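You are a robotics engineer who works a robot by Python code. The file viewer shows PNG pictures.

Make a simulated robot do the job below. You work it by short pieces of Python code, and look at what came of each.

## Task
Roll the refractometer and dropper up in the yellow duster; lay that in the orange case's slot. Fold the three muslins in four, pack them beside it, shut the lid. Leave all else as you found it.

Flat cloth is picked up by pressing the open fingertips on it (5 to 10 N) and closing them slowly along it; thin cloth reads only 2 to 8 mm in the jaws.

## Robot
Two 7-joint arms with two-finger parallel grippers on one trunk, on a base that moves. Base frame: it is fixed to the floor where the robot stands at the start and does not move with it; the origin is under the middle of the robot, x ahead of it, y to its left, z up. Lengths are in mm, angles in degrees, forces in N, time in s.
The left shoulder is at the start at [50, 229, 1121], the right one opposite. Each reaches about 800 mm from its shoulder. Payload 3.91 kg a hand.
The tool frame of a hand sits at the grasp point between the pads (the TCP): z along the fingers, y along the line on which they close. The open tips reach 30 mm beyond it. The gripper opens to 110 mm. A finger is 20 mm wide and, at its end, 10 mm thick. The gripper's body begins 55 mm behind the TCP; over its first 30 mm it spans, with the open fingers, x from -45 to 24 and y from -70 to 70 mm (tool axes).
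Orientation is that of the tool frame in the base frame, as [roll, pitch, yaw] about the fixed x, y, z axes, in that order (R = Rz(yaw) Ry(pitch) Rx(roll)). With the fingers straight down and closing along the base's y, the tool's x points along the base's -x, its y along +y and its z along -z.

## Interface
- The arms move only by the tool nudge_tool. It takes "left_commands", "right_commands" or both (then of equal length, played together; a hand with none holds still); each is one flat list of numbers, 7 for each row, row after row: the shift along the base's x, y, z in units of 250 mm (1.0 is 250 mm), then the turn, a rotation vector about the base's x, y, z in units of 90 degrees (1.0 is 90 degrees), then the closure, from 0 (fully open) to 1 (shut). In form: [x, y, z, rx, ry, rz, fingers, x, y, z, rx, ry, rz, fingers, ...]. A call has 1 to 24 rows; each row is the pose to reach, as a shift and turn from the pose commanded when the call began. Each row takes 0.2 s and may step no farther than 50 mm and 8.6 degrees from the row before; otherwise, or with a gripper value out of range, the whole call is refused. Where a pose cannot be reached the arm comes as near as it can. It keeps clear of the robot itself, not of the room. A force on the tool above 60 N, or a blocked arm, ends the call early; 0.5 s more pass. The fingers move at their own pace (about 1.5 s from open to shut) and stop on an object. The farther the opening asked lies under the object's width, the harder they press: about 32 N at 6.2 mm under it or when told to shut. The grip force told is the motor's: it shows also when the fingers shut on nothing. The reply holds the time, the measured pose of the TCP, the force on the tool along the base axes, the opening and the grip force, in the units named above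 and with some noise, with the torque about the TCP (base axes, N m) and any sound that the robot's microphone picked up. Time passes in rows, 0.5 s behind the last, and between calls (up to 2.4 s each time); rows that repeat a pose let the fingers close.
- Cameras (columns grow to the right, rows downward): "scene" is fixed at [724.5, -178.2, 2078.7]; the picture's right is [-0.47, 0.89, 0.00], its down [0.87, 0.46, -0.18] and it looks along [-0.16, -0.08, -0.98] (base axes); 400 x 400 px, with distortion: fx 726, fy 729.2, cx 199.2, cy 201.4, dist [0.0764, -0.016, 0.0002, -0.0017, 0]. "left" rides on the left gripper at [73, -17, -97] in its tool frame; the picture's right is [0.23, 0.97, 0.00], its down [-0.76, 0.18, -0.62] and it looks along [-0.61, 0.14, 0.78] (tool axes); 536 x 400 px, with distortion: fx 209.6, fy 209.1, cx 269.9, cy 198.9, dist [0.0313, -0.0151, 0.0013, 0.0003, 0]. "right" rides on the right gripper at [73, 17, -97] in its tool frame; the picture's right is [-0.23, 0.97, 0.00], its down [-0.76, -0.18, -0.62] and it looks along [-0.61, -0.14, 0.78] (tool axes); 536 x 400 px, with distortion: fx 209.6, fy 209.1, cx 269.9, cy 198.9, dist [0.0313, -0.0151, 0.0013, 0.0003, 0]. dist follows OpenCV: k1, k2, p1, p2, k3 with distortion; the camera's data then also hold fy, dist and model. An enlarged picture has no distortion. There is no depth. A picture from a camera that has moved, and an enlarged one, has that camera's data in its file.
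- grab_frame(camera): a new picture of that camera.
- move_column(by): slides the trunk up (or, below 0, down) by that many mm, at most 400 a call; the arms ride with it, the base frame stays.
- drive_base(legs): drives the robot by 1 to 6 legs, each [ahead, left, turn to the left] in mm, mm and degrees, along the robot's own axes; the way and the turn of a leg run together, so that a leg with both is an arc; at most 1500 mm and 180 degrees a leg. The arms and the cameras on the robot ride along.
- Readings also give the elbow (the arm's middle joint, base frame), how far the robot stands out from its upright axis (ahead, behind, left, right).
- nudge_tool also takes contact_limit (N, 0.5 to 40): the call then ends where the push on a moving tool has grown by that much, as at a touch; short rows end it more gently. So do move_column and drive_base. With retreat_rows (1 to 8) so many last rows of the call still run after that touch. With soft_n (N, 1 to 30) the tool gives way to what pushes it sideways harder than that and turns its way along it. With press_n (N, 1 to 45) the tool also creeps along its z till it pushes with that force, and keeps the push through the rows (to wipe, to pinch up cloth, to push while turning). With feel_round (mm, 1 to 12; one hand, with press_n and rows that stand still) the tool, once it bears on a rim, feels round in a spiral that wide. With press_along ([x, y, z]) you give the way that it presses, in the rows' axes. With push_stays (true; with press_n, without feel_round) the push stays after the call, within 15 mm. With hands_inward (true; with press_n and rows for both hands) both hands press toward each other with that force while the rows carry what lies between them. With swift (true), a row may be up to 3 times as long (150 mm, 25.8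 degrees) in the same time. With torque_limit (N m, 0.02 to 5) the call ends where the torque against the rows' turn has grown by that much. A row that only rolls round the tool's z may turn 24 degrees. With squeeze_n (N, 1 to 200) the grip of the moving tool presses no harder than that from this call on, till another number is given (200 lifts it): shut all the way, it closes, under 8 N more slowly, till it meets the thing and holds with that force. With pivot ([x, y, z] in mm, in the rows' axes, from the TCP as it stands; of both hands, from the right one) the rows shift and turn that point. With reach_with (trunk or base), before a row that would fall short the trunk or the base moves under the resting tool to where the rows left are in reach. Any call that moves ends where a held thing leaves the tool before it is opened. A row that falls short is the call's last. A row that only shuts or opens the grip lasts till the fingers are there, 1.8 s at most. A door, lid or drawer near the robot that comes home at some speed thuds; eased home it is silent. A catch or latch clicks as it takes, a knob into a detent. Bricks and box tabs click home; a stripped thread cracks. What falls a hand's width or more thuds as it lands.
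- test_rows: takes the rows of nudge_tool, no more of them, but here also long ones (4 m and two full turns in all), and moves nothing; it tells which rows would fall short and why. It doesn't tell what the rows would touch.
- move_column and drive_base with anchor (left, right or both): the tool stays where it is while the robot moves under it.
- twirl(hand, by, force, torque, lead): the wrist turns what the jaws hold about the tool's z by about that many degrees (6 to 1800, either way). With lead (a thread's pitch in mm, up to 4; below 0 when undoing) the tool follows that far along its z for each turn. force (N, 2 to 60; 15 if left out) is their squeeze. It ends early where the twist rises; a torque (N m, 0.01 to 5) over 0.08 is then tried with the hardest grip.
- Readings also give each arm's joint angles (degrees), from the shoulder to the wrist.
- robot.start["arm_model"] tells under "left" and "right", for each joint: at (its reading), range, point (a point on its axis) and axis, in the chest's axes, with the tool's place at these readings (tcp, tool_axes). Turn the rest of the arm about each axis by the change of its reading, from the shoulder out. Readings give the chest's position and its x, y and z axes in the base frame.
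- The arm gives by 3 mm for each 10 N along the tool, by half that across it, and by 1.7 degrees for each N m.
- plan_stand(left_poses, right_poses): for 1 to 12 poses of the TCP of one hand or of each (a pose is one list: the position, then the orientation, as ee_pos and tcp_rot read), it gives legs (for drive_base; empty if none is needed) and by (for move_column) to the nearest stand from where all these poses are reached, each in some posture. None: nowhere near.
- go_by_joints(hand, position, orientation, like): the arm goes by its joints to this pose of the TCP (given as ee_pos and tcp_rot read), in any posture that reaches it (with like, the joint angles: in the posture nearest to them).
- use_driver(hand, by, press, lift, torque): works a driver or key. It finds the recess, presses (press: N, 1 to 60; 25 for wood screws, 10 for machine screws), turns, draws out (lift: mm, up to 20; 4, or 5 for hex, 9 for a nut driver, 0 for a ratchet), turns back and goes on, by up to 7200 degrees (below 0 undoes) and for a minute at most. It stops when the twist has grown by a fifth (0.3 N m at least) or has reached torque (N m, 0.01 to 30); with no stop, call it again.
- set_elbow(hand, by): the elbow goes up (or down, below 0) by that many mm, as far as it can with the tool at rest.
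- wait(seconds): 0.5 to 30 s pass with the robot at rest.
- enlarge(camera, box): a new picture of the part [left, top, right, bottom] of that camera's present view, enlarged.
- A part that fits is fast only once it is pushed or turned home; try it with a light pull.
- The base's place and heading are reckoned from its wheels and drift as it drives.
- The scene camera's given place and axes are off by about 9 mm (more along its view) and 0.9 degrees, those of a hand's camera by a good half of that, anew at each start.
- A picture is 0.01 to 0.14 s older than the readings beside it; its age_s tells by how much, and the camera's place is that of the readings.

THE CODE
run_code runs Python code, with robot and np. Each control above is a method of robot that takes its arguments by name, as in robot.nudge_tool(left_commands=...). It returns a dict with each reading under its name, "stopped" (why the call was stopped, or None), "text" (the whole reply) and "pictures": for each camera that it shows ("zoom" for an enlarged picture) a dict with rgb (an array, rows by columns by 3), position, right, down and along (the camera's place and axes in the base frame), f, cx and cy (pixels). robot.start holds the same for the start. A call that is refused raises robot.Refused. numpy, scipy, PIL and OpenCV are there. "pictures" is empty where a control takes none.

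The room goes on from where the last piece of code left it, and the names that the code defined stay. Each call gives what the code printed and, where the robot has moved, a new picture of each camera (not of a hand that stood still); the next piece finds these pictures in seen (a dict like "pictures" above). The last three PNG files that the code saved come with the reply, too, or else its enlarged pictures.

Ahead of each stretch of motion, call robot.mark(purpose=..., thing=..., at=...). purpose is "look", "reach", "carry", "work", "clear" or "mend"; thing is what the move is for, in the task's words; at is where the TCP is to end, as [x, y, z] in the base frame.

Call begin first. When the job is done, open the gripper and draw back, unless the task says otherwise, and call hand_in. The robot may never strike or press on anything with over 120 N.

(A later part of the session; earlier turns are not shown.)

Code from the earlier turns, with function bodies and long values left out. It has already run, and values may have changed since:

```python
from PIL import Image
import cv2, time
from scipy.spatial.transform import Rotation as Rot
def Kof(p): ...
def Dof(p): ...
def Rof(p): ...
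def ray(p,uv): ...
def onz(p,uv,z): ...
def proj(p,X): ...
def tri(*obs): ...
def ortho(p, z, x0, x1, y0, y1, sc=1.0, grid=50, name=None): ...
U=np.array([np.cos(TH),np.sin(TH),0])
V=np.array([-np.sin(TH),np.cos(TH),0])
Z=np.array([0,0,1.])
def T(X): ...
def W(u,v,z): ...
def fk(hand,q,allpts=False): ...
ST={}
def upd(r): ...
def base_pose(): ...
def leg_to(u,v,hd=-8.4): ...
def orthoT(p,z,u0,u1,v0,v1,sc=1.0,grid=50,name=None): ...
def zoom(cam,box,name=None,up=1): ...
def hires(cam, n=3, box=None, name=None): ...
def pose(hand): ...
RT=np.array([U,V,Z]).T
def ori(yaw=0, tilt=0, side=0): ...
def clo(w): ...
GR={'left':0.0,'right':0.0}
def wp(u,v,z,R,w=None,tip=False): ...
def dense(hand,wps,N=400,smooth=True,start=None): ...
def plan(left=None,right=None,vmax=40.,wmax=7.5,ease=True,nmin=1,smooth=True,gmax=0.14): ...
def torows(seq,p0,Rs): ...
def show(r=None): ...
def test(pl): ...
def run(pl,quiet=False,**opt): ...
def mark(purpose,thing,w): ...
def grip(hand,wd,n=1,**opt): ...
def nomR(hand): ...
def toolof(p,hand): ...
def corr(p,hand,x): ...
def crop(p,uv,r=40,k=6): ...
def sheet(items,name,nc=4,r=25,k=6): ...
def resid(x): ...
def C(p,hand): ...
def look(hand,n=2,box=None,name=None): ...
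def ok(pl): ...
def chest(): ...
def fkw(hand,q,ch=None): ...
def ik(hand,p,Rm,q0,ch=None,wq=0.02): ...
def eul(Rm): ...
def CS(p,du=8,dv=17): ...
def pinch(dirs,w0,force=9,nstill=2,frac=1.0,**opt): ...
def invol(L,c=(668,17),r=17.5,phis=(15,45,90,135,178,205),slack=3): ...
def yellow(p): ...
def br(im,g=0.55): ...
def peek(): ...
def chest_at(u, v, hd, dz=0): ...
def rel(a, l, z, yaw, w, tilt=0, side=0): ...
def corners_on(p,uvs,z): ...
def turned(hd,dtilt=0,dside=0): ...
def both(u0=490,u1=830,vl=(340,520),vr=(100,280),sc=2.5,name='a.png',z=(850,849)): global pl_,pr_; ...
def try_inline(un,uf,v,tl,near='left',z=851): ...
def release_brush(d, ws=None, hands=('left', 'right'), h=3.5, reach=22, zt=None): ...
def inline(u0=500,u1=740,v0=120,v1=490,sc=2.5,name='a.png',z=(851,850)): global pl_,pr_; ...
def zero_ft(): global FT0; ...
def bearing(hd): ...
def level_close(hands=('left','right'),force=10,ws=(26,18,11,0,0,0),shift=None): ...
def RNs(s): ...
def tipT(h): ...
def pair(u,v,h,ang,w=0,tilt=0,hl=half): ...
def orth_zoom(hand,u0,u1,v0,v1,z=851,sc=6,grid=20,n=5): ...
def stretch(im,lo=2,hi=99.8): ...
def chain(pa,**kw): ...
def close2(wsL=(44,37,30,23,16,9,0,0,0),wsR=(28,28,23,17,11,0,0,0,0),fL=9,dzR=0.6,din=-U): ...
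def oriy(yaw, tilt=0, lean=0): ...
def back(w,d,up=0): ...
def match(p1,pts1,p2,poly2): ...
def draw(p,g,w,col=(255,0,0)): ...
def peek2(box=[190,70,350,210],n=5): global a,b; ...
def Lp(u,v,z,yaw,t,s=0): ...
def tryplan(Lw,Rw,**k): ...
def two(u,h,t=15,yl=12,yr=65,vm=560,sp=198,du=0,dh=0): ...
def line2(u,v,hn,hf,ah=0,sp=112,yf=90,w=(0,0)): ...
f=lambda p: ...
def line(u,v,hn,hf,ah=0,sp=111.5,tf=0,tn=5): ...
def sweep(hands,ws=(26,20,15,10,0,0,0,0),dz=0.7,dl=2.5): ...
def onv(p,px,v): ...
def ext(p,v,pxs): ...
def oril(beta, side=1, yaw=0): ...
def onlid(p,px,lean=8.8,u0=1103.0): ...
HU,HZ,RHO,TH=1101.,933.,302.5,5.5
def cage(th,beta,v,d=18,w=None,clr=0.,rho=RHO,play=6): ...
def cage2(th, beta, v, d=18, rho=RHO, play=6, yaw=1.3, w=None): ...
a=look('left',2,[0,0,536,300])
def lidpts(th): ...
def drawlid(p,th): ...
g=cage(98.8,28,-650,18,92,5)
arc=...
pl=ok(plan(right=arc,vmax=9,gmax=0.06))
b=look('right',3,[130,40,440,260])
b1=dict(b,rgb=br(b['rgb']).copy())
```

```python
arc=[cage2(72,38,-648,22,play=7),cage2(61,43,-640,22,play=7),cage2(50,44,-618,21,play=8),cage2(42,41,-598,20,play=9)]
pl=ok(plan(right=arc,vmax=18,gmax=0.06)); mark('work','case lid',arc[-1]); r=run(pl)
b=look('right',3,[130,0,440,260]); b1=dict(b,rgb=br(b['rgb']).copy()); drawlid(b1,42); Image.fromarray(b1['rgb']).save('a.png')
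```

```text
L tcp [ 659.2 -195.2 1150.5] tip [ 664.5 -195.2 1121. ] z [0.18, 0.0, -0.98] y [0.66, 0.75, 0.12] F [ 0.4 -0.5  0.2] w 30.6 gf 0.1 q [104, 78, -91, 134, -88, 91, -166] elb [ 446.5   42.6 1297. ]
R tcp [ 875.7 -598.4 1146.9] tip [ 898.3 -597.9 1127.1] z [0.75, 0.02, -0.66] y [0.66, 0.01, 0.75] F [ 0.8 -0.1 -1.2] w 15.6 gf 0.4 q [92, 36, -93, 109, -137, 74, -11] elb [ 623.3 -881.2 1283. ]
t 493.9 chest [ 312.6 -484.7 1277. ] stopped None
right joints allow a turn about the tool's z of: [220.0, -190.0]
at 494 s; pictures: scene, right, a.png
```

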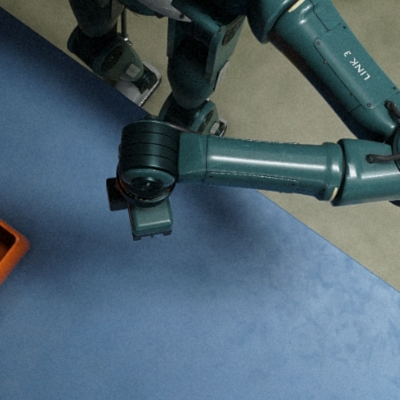

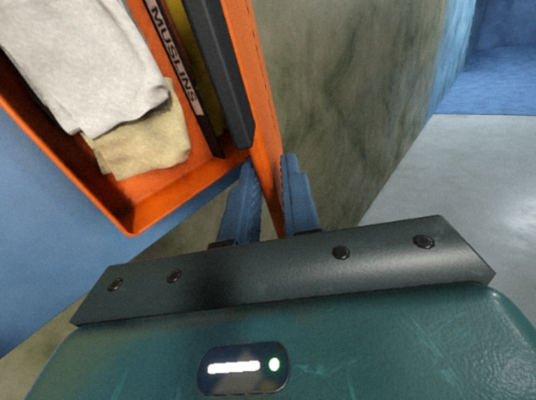

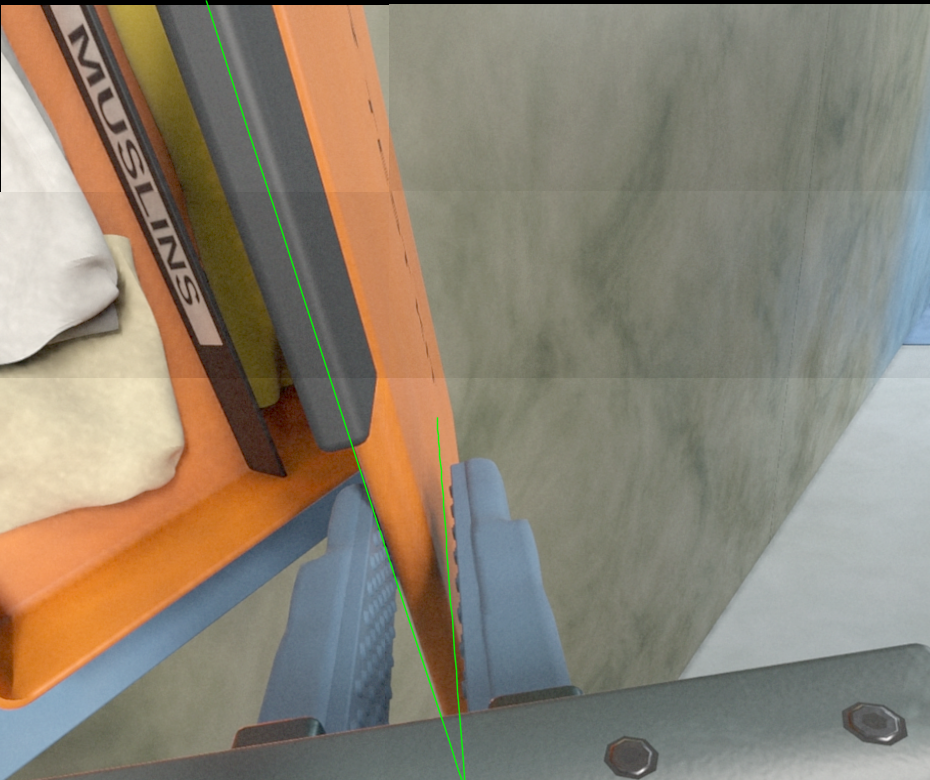

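```python
def lidco(X,th):
    x=np.array([X@U,X@V,X[2]]); t=np.radians(th); d=x-np.array([HU-0.023*(x[1]+520),x[1],HZ])
    return np.round([d@np.array([-np.cos(t),0,np.sin(t)]),x[1],d@np.array([np.sin(t),0,np.cos(t)])],1)
def onrho(p,px,rho,th):
    o,d=ray(p,px); s=np.linspace(30,300,2701); d=d/np.linalg.norm(d); c=np.array([lidco(o+d*k,th) for k in s[::5]]); i=np.argmin(abs(c[:,0]-rho)); return c[i]
for nm,px,rho in[('tab outer low corner',(322,448),329),('tab outer top corner',(367,440),329),('tab root top',(377,375),302),('tab outer low far',(160,5),329),('tab outer top far',(222,5),329),('root far',(273,5),302),('lid edge low',(400,585),302),('lid edge top',(432,560),302)]: print(nm,onrho(b,px,rho,42))
```

```text
tab outer low corner [ 329.  -559.     1.3]
tab outer top corner [ 328.9 -559.4    7.9]
tab root top [ 301.9 -558.8    8.2]
tab outer low far [ 329.  -511.3    1.1]
tab outer top far [ 329.  -512.6    6.9]
root far [ 302.1 -509.9    8.2]
lid edge low [ 302.1 -604.5    0.5]
lid edge top [ 302.2 -599.5    8.9]
at 494 s; pictures: none, as the robot has not moved
```

```python
TH=8.6
arc=[cage2(35,35,-556,18,play=7),cage2(29,31,-522,17,play=7),cage2(22,30,-517,17,rho=RHO+14,play=7),cage2(14,30,-517,17,rho=RHO+26,play=7),cage2(5,30,-517,17,rho=RHO+26.5,play=7)]
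pa=plan(right=arc,vmax=20,gmax=0.06)
pl=ok(chain(pa,right=[cage2(2.5,30,-517,17,rho=RHO+26.5,play=7),cage2(-0.5,30,-517,17,rho=RHO+26.5,play=7)],vmax=4.5,ease=False))
mark('work','case lid',pl['right'][-1][0]); r=run(pl)
b=look('right',3,[130,0,440,260]); b1=dict(b,rgb=br(b['rgb']).copy()); drawlid(b1,0); Image.fromarray(b1['rgb']).save('a.png')
a=look('left',6,[100,140,310,262]); Image.fromarray(br(a['rgb'])).save('b.png')
```

```text
L tcp [ 658.5 -195.  1150.3] tip [ 663.9 -195.  1120.8] z [0.18, -0.0, -0.98] y [0.65, 0.75, 0.12] F [ 0.5 -0.6  0.2] w 30.6 gf 0.1 q [104, 78, -91, 134, -88, 91, -166] elb [ 446.5   42.8 1296.1]
R tcp [ 767.4 -516.5  950.9] tip [ 793.6 -515.9  936.3] z [0.87, 0.02, -0.49] y [0.49, 0.02, 0.87] F [1.8 0.5 6.8] w 26.1 gf 3.4 q [90, 3, -138, 109, -164, 84, 48] elb [ 671.1 -717.8 1259.1]
t 498.6 chest [ 312.  -484.5 1276.5] stopped None
right joints allow a turn about the tool's z of: [120.0, -230.0]
at 499 s; pictures: scene, right, a.png, b.png
```

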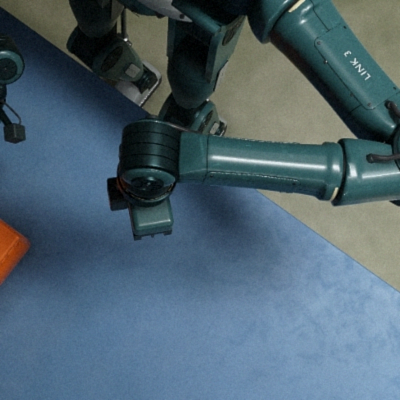

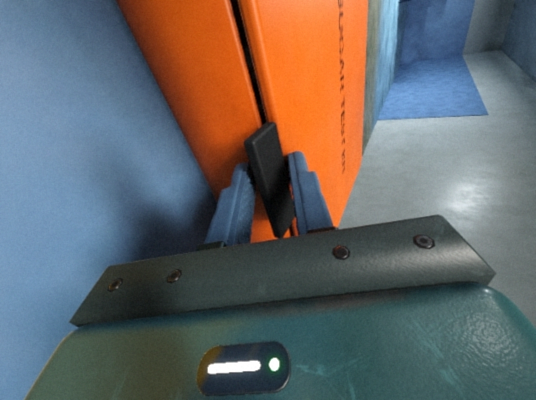

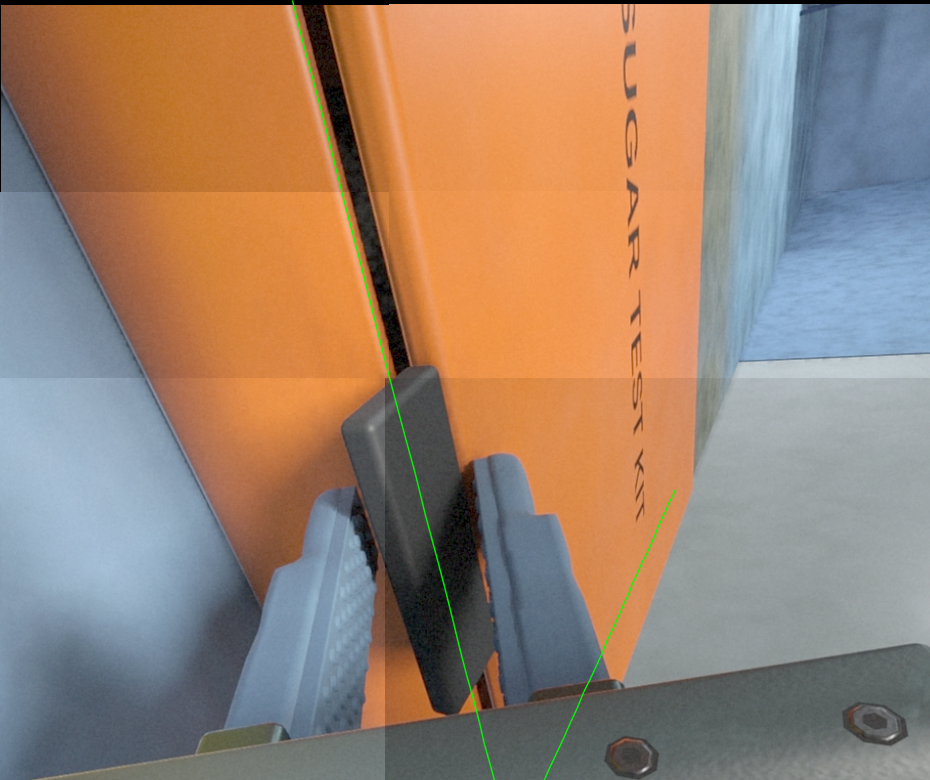

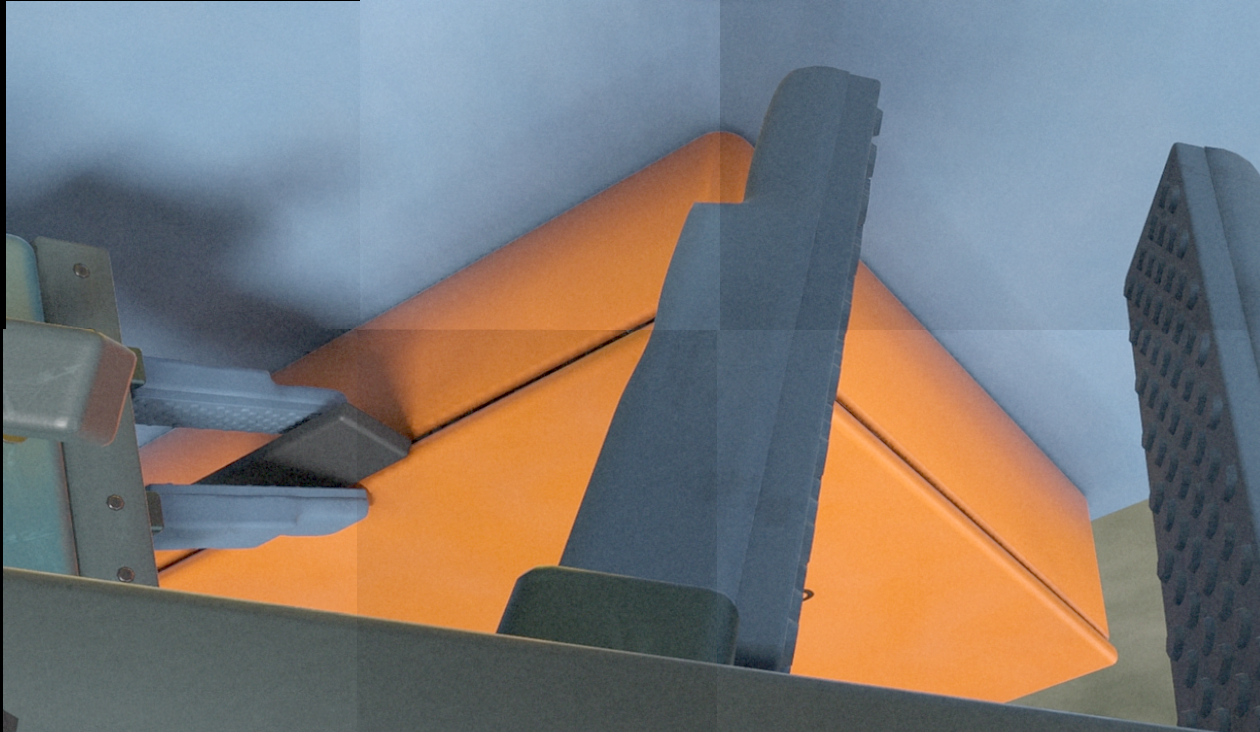

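```python
print(r['text'][-900:])
a=look('left',6,[225,185,305,262]); Image.fromarray(br(a['rgb'])).resize((1440,1386),Image.BICUBIC).save('a.png')
z=zoom('scene',[0,205,67,300]); Image.fromarray(br(z['rgb'])).resize((900,900),Image.BICUBIC).save('b.png')
```

```text
eft_ee_pos: [623.0, -289.1, 1150.3]
left_tcp_rot: [173.1, 7.7, 129.4]
left_force: [0.4, -0.7, 0.2]
left_ft_torque: [0.08, 0.04, 0.03]
left_gripper_width: 30.6
left_finger_force: 0.1
left_joint angles: [104.1, 78.2, -91.1, 134.1, -87.6, 91.4, -165.5]
left_elbow: [448.0, -22.9, 1296.1]
right_ee_pos: [683.7, -623.1, 950.9]
right_tcp_rot: [119.1, 0.3, 83.1]
right_force: [1.8, 0.2, 6.8]
right_ft_torque: [0.03, -0.22, -0.04]
right_gripper_width: 26.1
right_finger_force: 3.4
right_joint angles: [89.5, 2.9, -138.2, 109.0, -164.4, 84.4, 48.5]
right_elbow: [559.0, -808.1, 1259.1]
right joints allow a turn about the tool's z of: [120.0, -230.0]
trunk travel left (down, up): [-496.0, 7.0]
robot x, y, heading: [239.3, -524.2, -8.6]
stands out: [500.0, 300.0, 590.0, 300.0]
chest position: [237.9, -524.9, 1276.5]
chest axes: [[0.9884, -0.1519, 0.0005], [0.1519, 0.9884, -0.0001], [-0.0005, 0.0002, 1.0]]
at 499 s; pictures: a.png, b.png
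```

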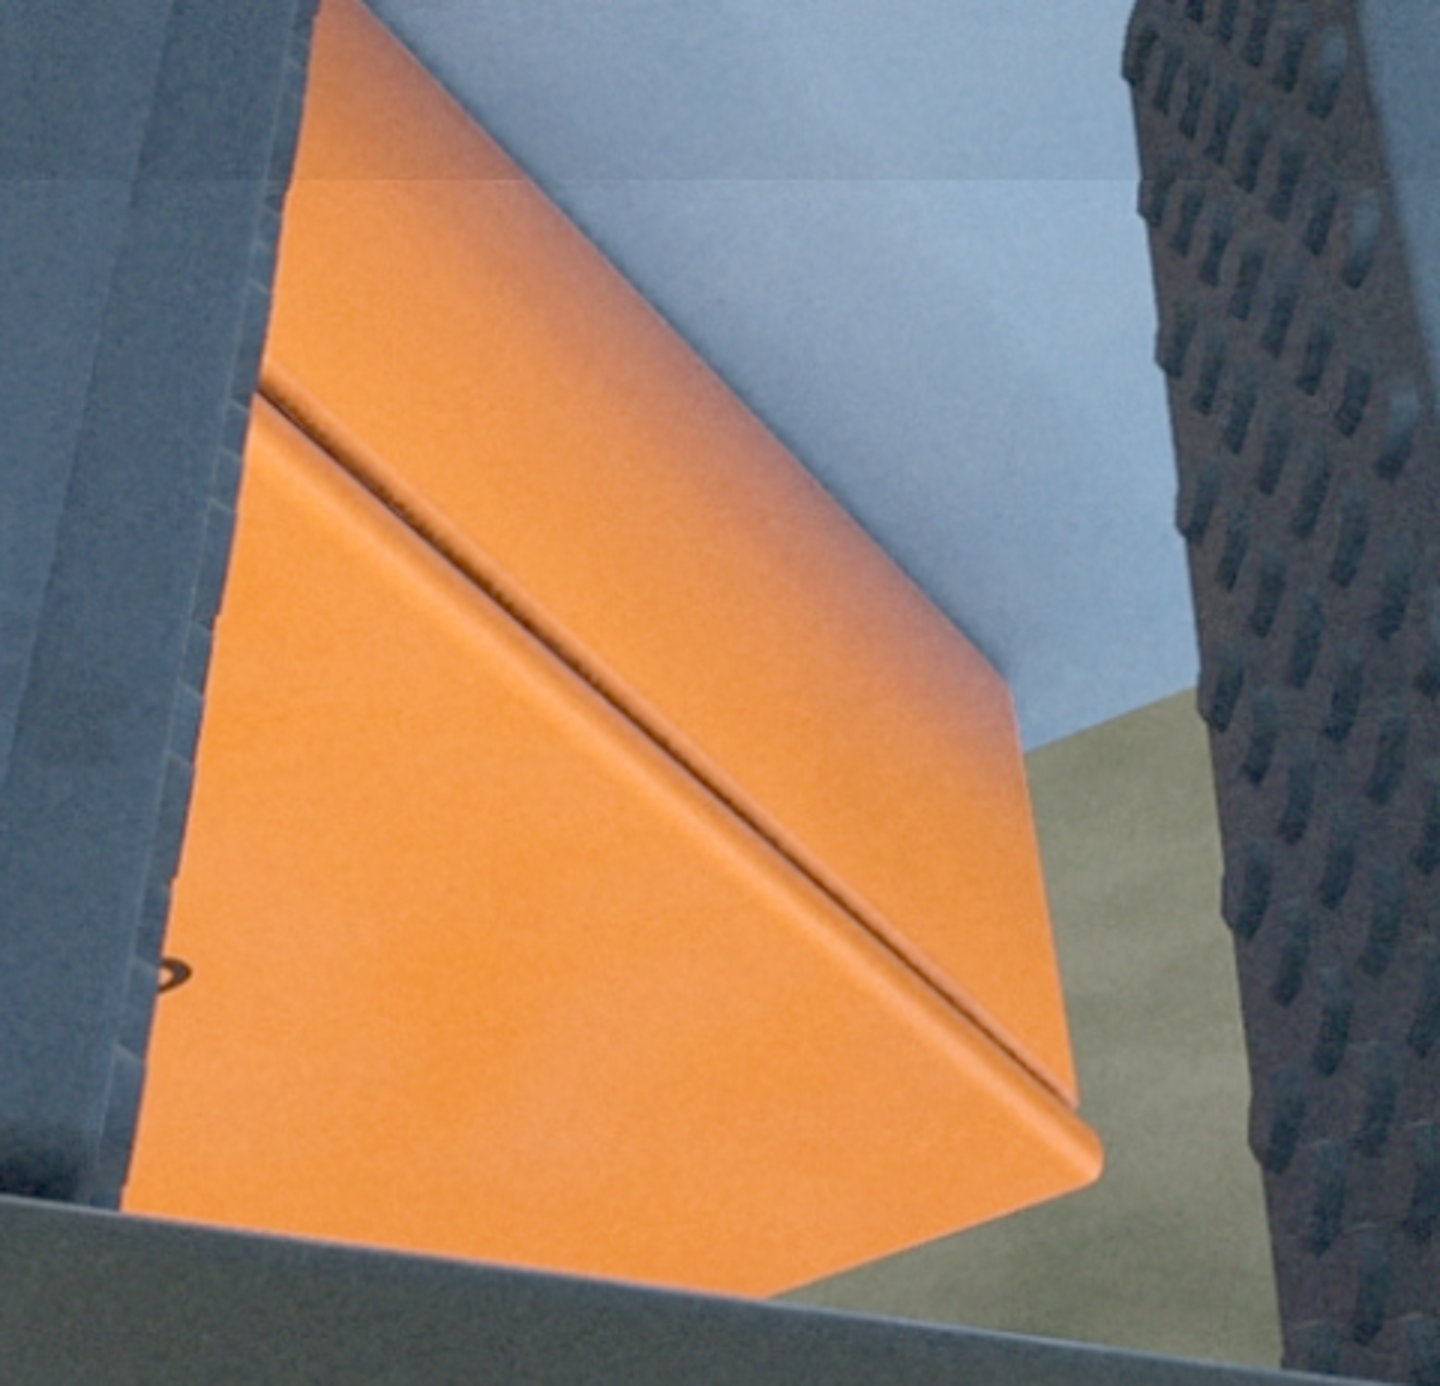

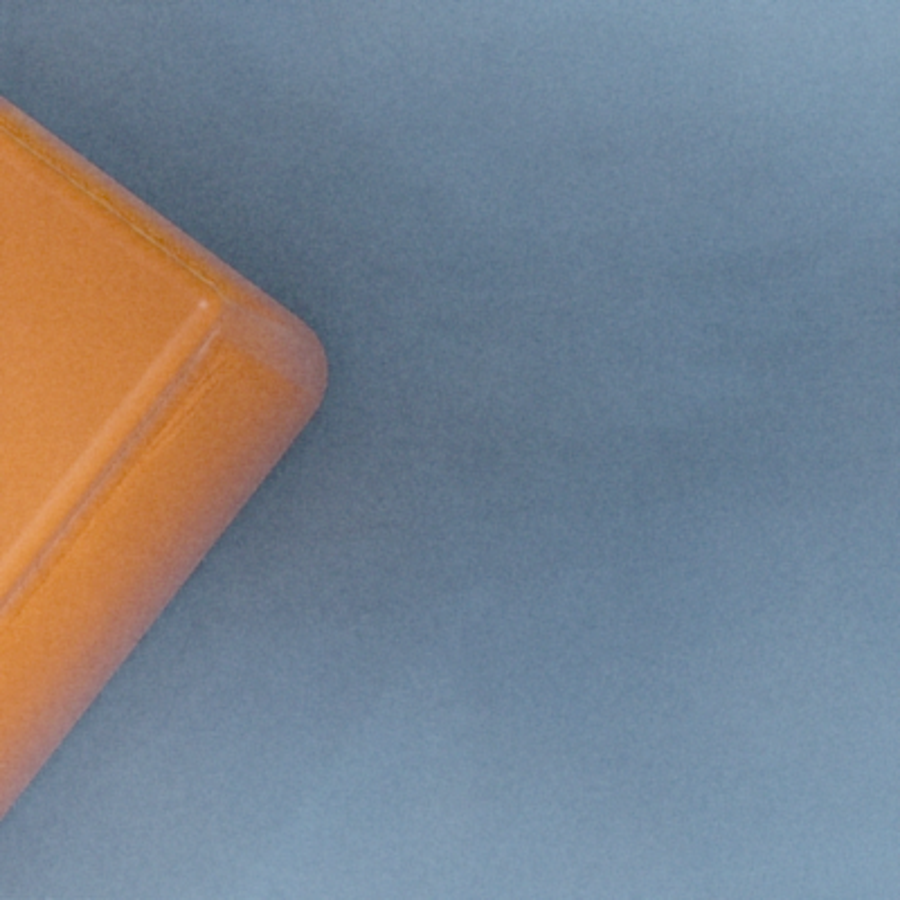

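```python
b_before=look('right',6,[190,0,310,130])
p,Rm=pose('right'); upv=Rm[:,1]*np.sign(Rm[2,1]); piv=p+30*Rm[:,2]+upv*13
rows=[]
for k in range(1,8):
    Rn=Rot.from_rotvec(V*np.radians(0.5*k)).as_matrix()@Rm; un=Rn[:,1]*np.sign(Rn[2,1])
    rows.append((piv-Z*2.0*k-30*Rn[:,2]-un*13,Rn,GR['right']))
print(np.round(RT.T@rows[-1][1][:,2],2))
pl=ok({'right':rows}); mark('work','case lid (press home)',rows[-1][0]); r=run(pl,contact_limit=36)
b=look('right',6,[190,0,310,130]); Image.fromarray(np.hstack([br(b_before['rgb']),br(b['rgb'])])).save('a.png')
```

```text
[ 0.8  0.  -0.5]
L tcp [ 657.2 -195.2 1150.9] tip [ 662.6 -195.2 1121.4] z [0.18, 0.0, -0.98] y [0.65, 0.75, 0.12] F [ 0.1 -0.6  0.2] w 30.6 gf 0.0 q [104, 78, -91, 134, -88, 91, -166] elb [ 446.5   42.8 1296.1]
R tcp [ 767.3 -516.   947. ] tip [ 793.  -515.5  931.5] z [0.86, 0.02, -0.52] y [0.51, 0.01, 0.86] F [-2.1 -1.8 23.8] w 27.9 gf 9.8 q [89, 3, -138, 108, -163, 82, 48] elb [ 671.4 -720.7 1258. ]
t 500.2 chest [ 310.4 -484.9 1276.7] stopped None
right joints allow a turn about the tool's z of: [130.0, -230.0]
heard: click
at 500 s; pictures: scene, right, a.png
```

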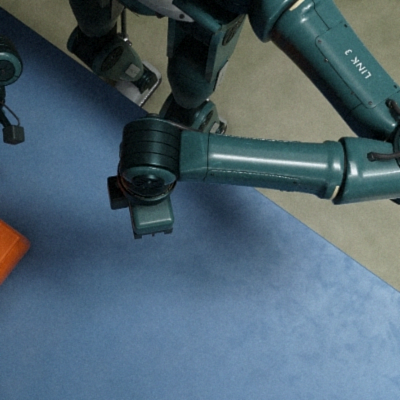

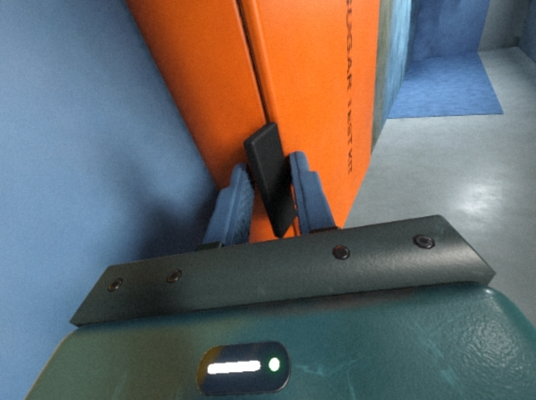

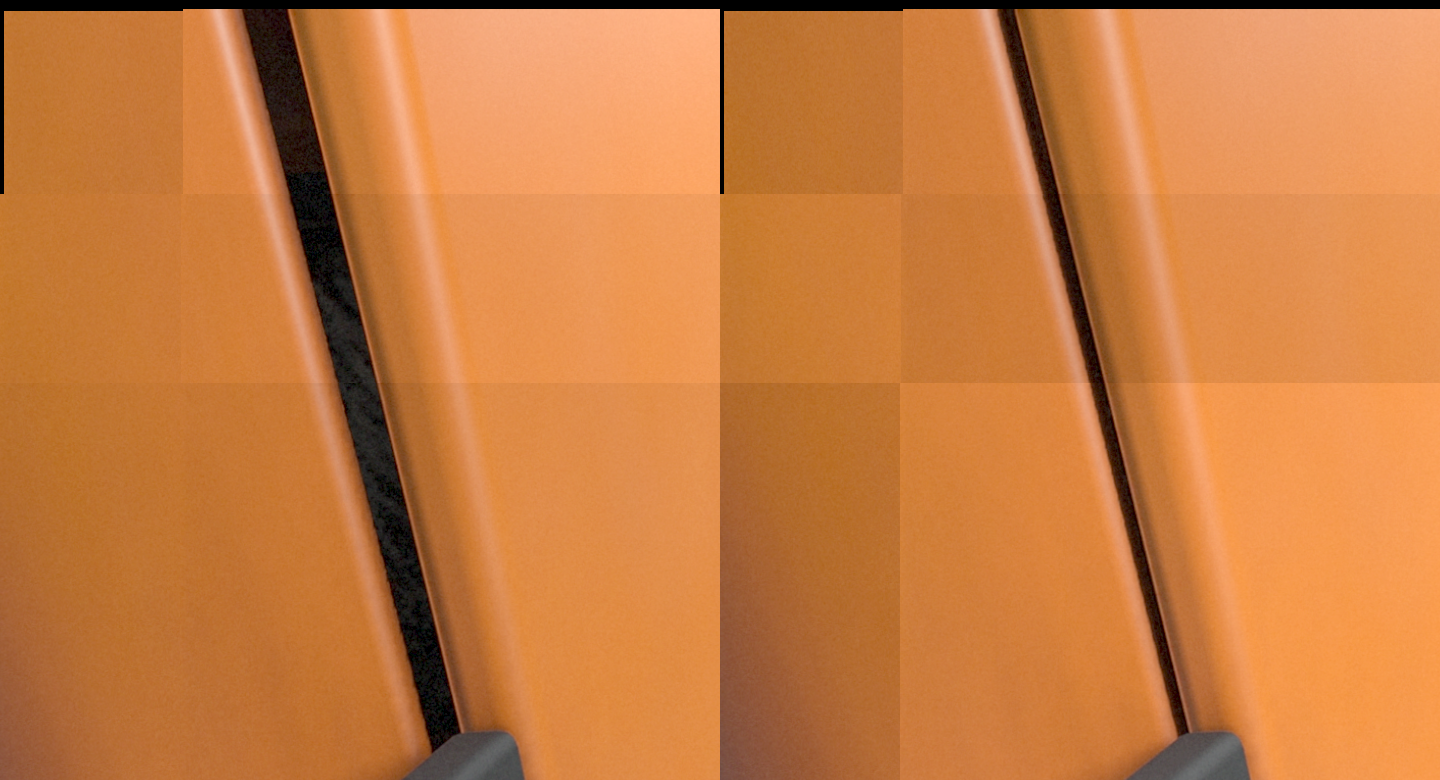

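```python
p,Rm=pose('right'); mark('work','case lid (light pull)',p+Z*10)
r=run({'right':[(p+Z*d,Rm,GR['right']) for d in(5,10,13.5)]})
f0=np.array(ST['right_force']); p,Rm=pose('right')
r=run({'right':[(p+Z*d,Rm,GR['right']) for d in(1.5,3,4.5,5.5,6.5,7.5,8.5,9.5)]},contact_limit=2.5)
print('pull',np.round(np.array(ST['right_force'])-f0,1))
b2=look('right',6,[190,0,310,130]); Image.fromarray(np.hstack([br(b['rgb']),br(b2['rgb'])])).save('a.png')
```

```text
L tcp [ 658.9 -195.1 1150.7] tip [ 664.3 -195.2 1121.2] z [0.18, -0.0, -0.98] y [0.65, 0.75, 0.12] F [ 0.3 -0.5  0.2] w 30.6 gf 0.1 q [104, 78, -91, 134, -88, 92, -166] elb [ 446.5   42.8 1296.1]
R tcp [ 767.  -516.7  949.4] tip [ 792.1 -516.2  932.9] z [0.84, 0.02, -0.55] y [0.55, 0.02, 0.84] F [1.  0.8 0.9] w 25.2 gf 0.5 q [90, 4, -137, 110, -161, 81, 46] elb [ 671.9 -724.6 1264.9]
t 501.2 chest [ 312.5 -484.8 1276.1] stopped None
right joints allow a turn about the tool's z of: [130.0, -230.0]
L tcp [ 659.1 -195.1 1150.5] tip [ 664.4 -195.1 1121. ] z [0.18, 0.0, -0.98] y [0.66, 0.75, 0.12] F [ 0.4 -0.5  0.3] w 30.6 gf 0.0 q [104, 78, -91, 134, -88, 92, -166] elb [ 446.5   42.8 1296.1]
R tcp [ 767.2 -516.6  951.6] tip [ 792.2 -516.1  935. ] z [0.83, 0.02, -0.55] y [0.55, 0.02, 0.83] F [ 0.5  1.  -2.3] w 25.2 gf 1.3 q [91, 4, -136, 110, -161, 81, 46] elb [ 671.4 -725.7 1266. ]
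t 502.5 chest [ 312.8 -484.7 1276.3] stopped stopped in row 4 (right hand): the force on the tool changed by as much as was asked; the commanded pose now lies on the row's line, as far along as the tool got
right joints allow a turn about the tool's z of: [130.0, -230.0]
stopped in row 4 (right hand): the force on the tool changed by as much as was asked; the commanded pose now lies on the row's line, as far along as the tool got
pull [-0.5  0.3 -3.2]
at 502 s; pictures: scene, right, a.png
```

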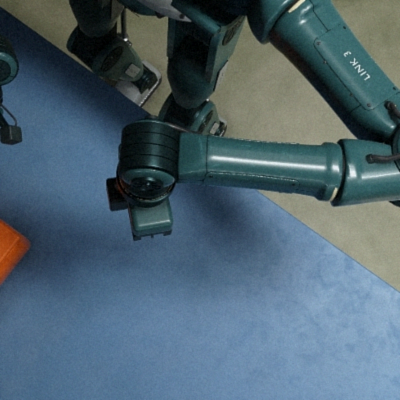

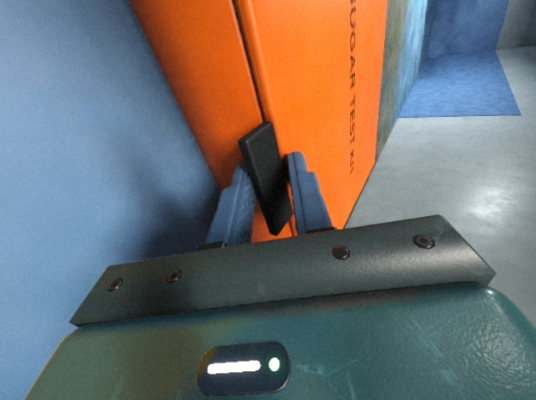

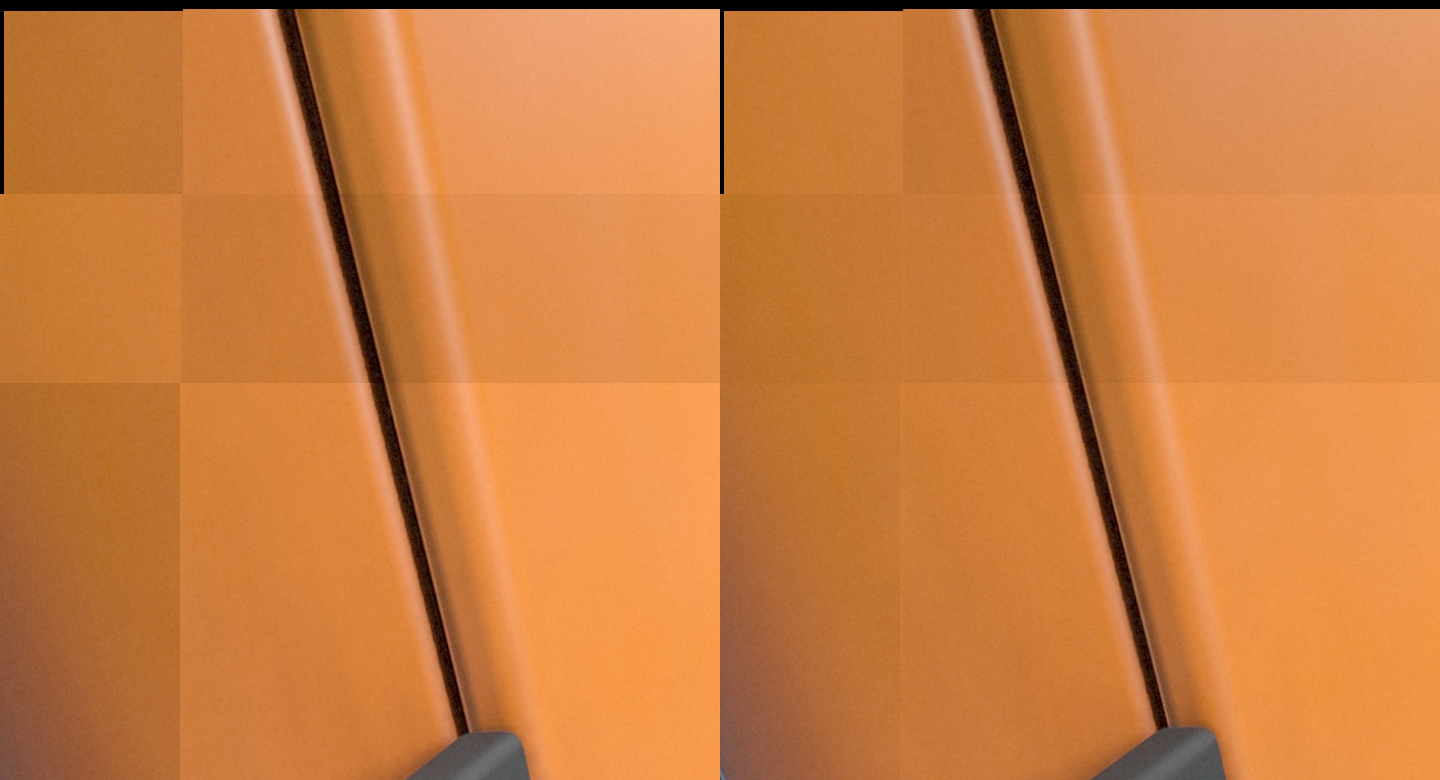

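```python
p,Rm=pose('right'); zt=Rm[:,2]; pL,RL_=pose('left')
Rw=[(p-Z*2-zt*3,Rm,clo(38)),(p-zt*38,Rm,clo(60)),wp(715,-575,1030,oril(48,1,4),110,True)]
Lw=[(pL,RL_,clo(45)),(pL,RL_,clo(70)),(pL,RL_,clo(110))]
pl=ok(plan(left=Lw,right=Rw,vmax=25))
mark('clear','case lid',Rw[-1]); r=run(pl)
a=look('left',4,[90,130,330,262]); b=look('right',2,[0,0,536,300])
Image.fromarray(br(a['rgb'])).save('a.png'); Image.fromarray(br(b['rgb'])).save('b.png')
```

```text
L tcp [ 659.1 -194.9 1150.6] tip [ 664.5 -194.9 1121.1] z [0.18, -0.0, -0.98] y [0.65, 0.75, 0.12] F [ 0.3 -0.6  0.1] w 107.7 gf 0.1 q [104, 78, -91, 134, -88, 92, -166] elb [ 446.5   42.8 1296.1]
R tcp [ 695.3 -576.4 1052.8] tip [ 715.2 -574.9 1030.4] z [0.66, 0.05, -0.75] y [0.74, 0.05, 0.67] F [ 1.4  0.3 -0.6] w 109.5 gf 0.0 q [110, 23, -129, 138, -142, 75, 35] elb [ 638.2 -823.4 1366. ]
t 505.0 chest [ 312.6 -484.7 1276.5] stopped None
left joints allow a turn about the tool's z of: [0.0, -330.0]
right joints allow a turn about the tool's z of: [190.0, -230.0]
at 505 s; pictures: scene, right, left, a.png, b.png
```

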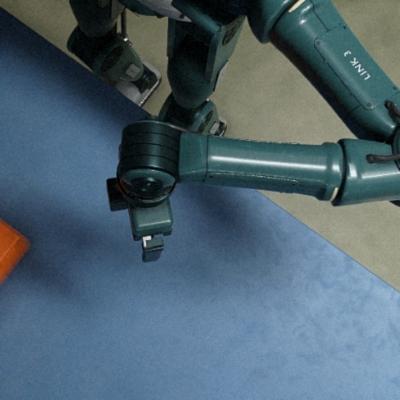

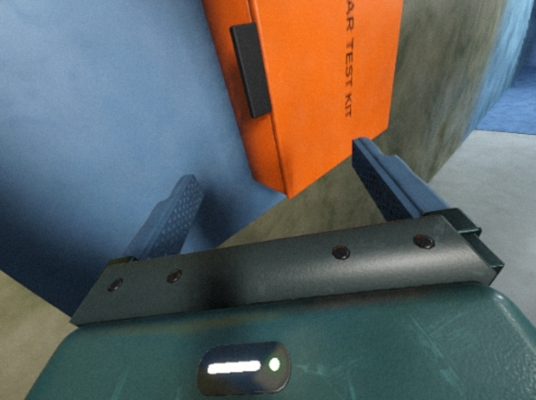

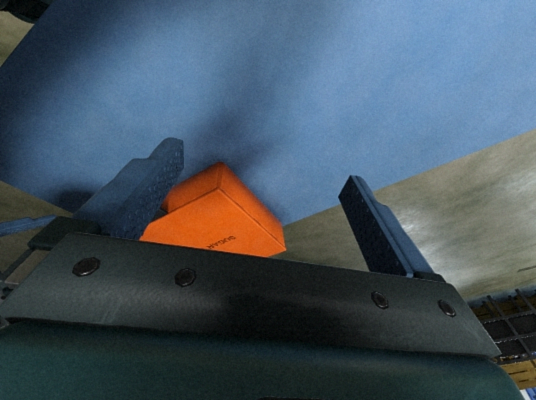

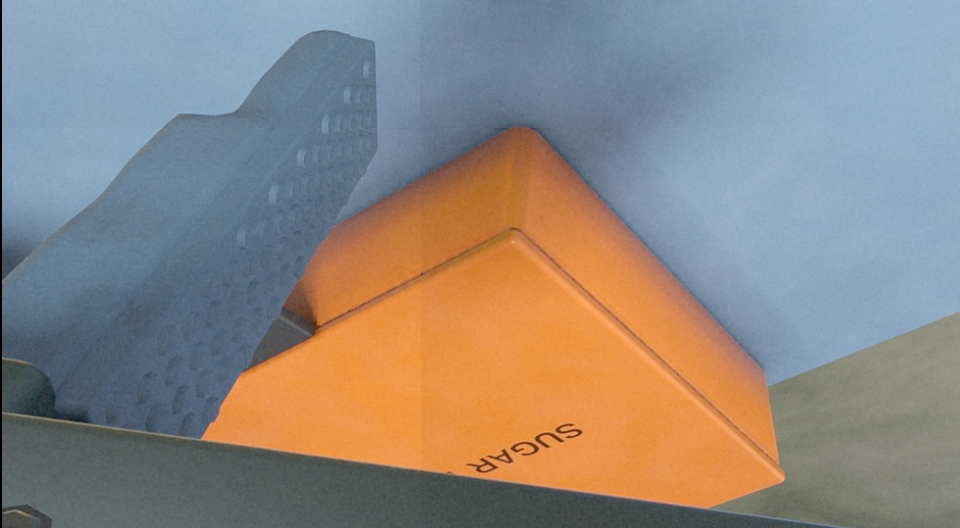

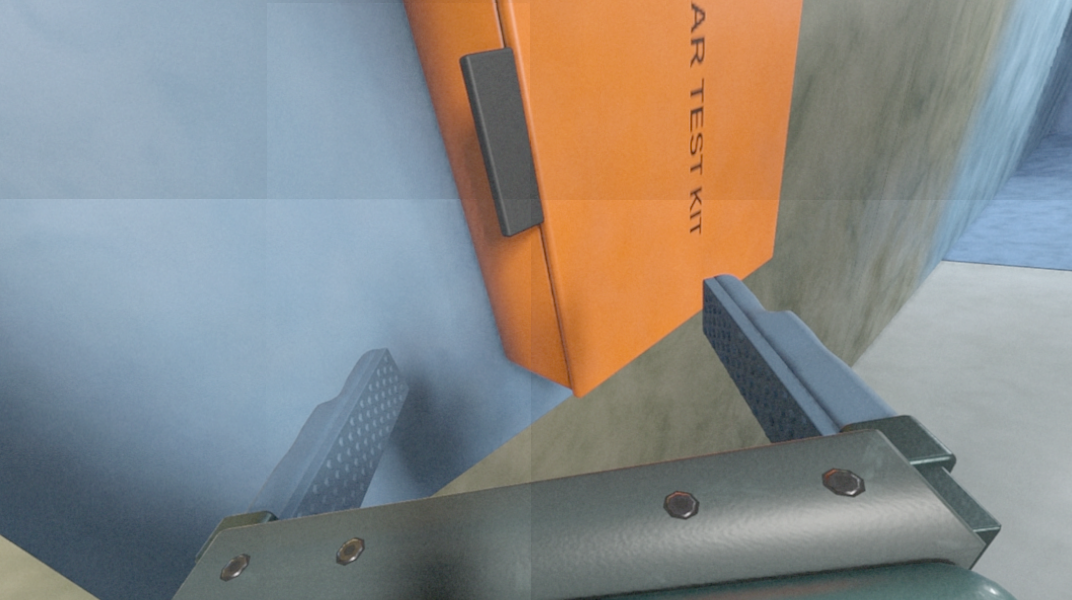

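Request:
hand_in()

```text
Handed in.
```

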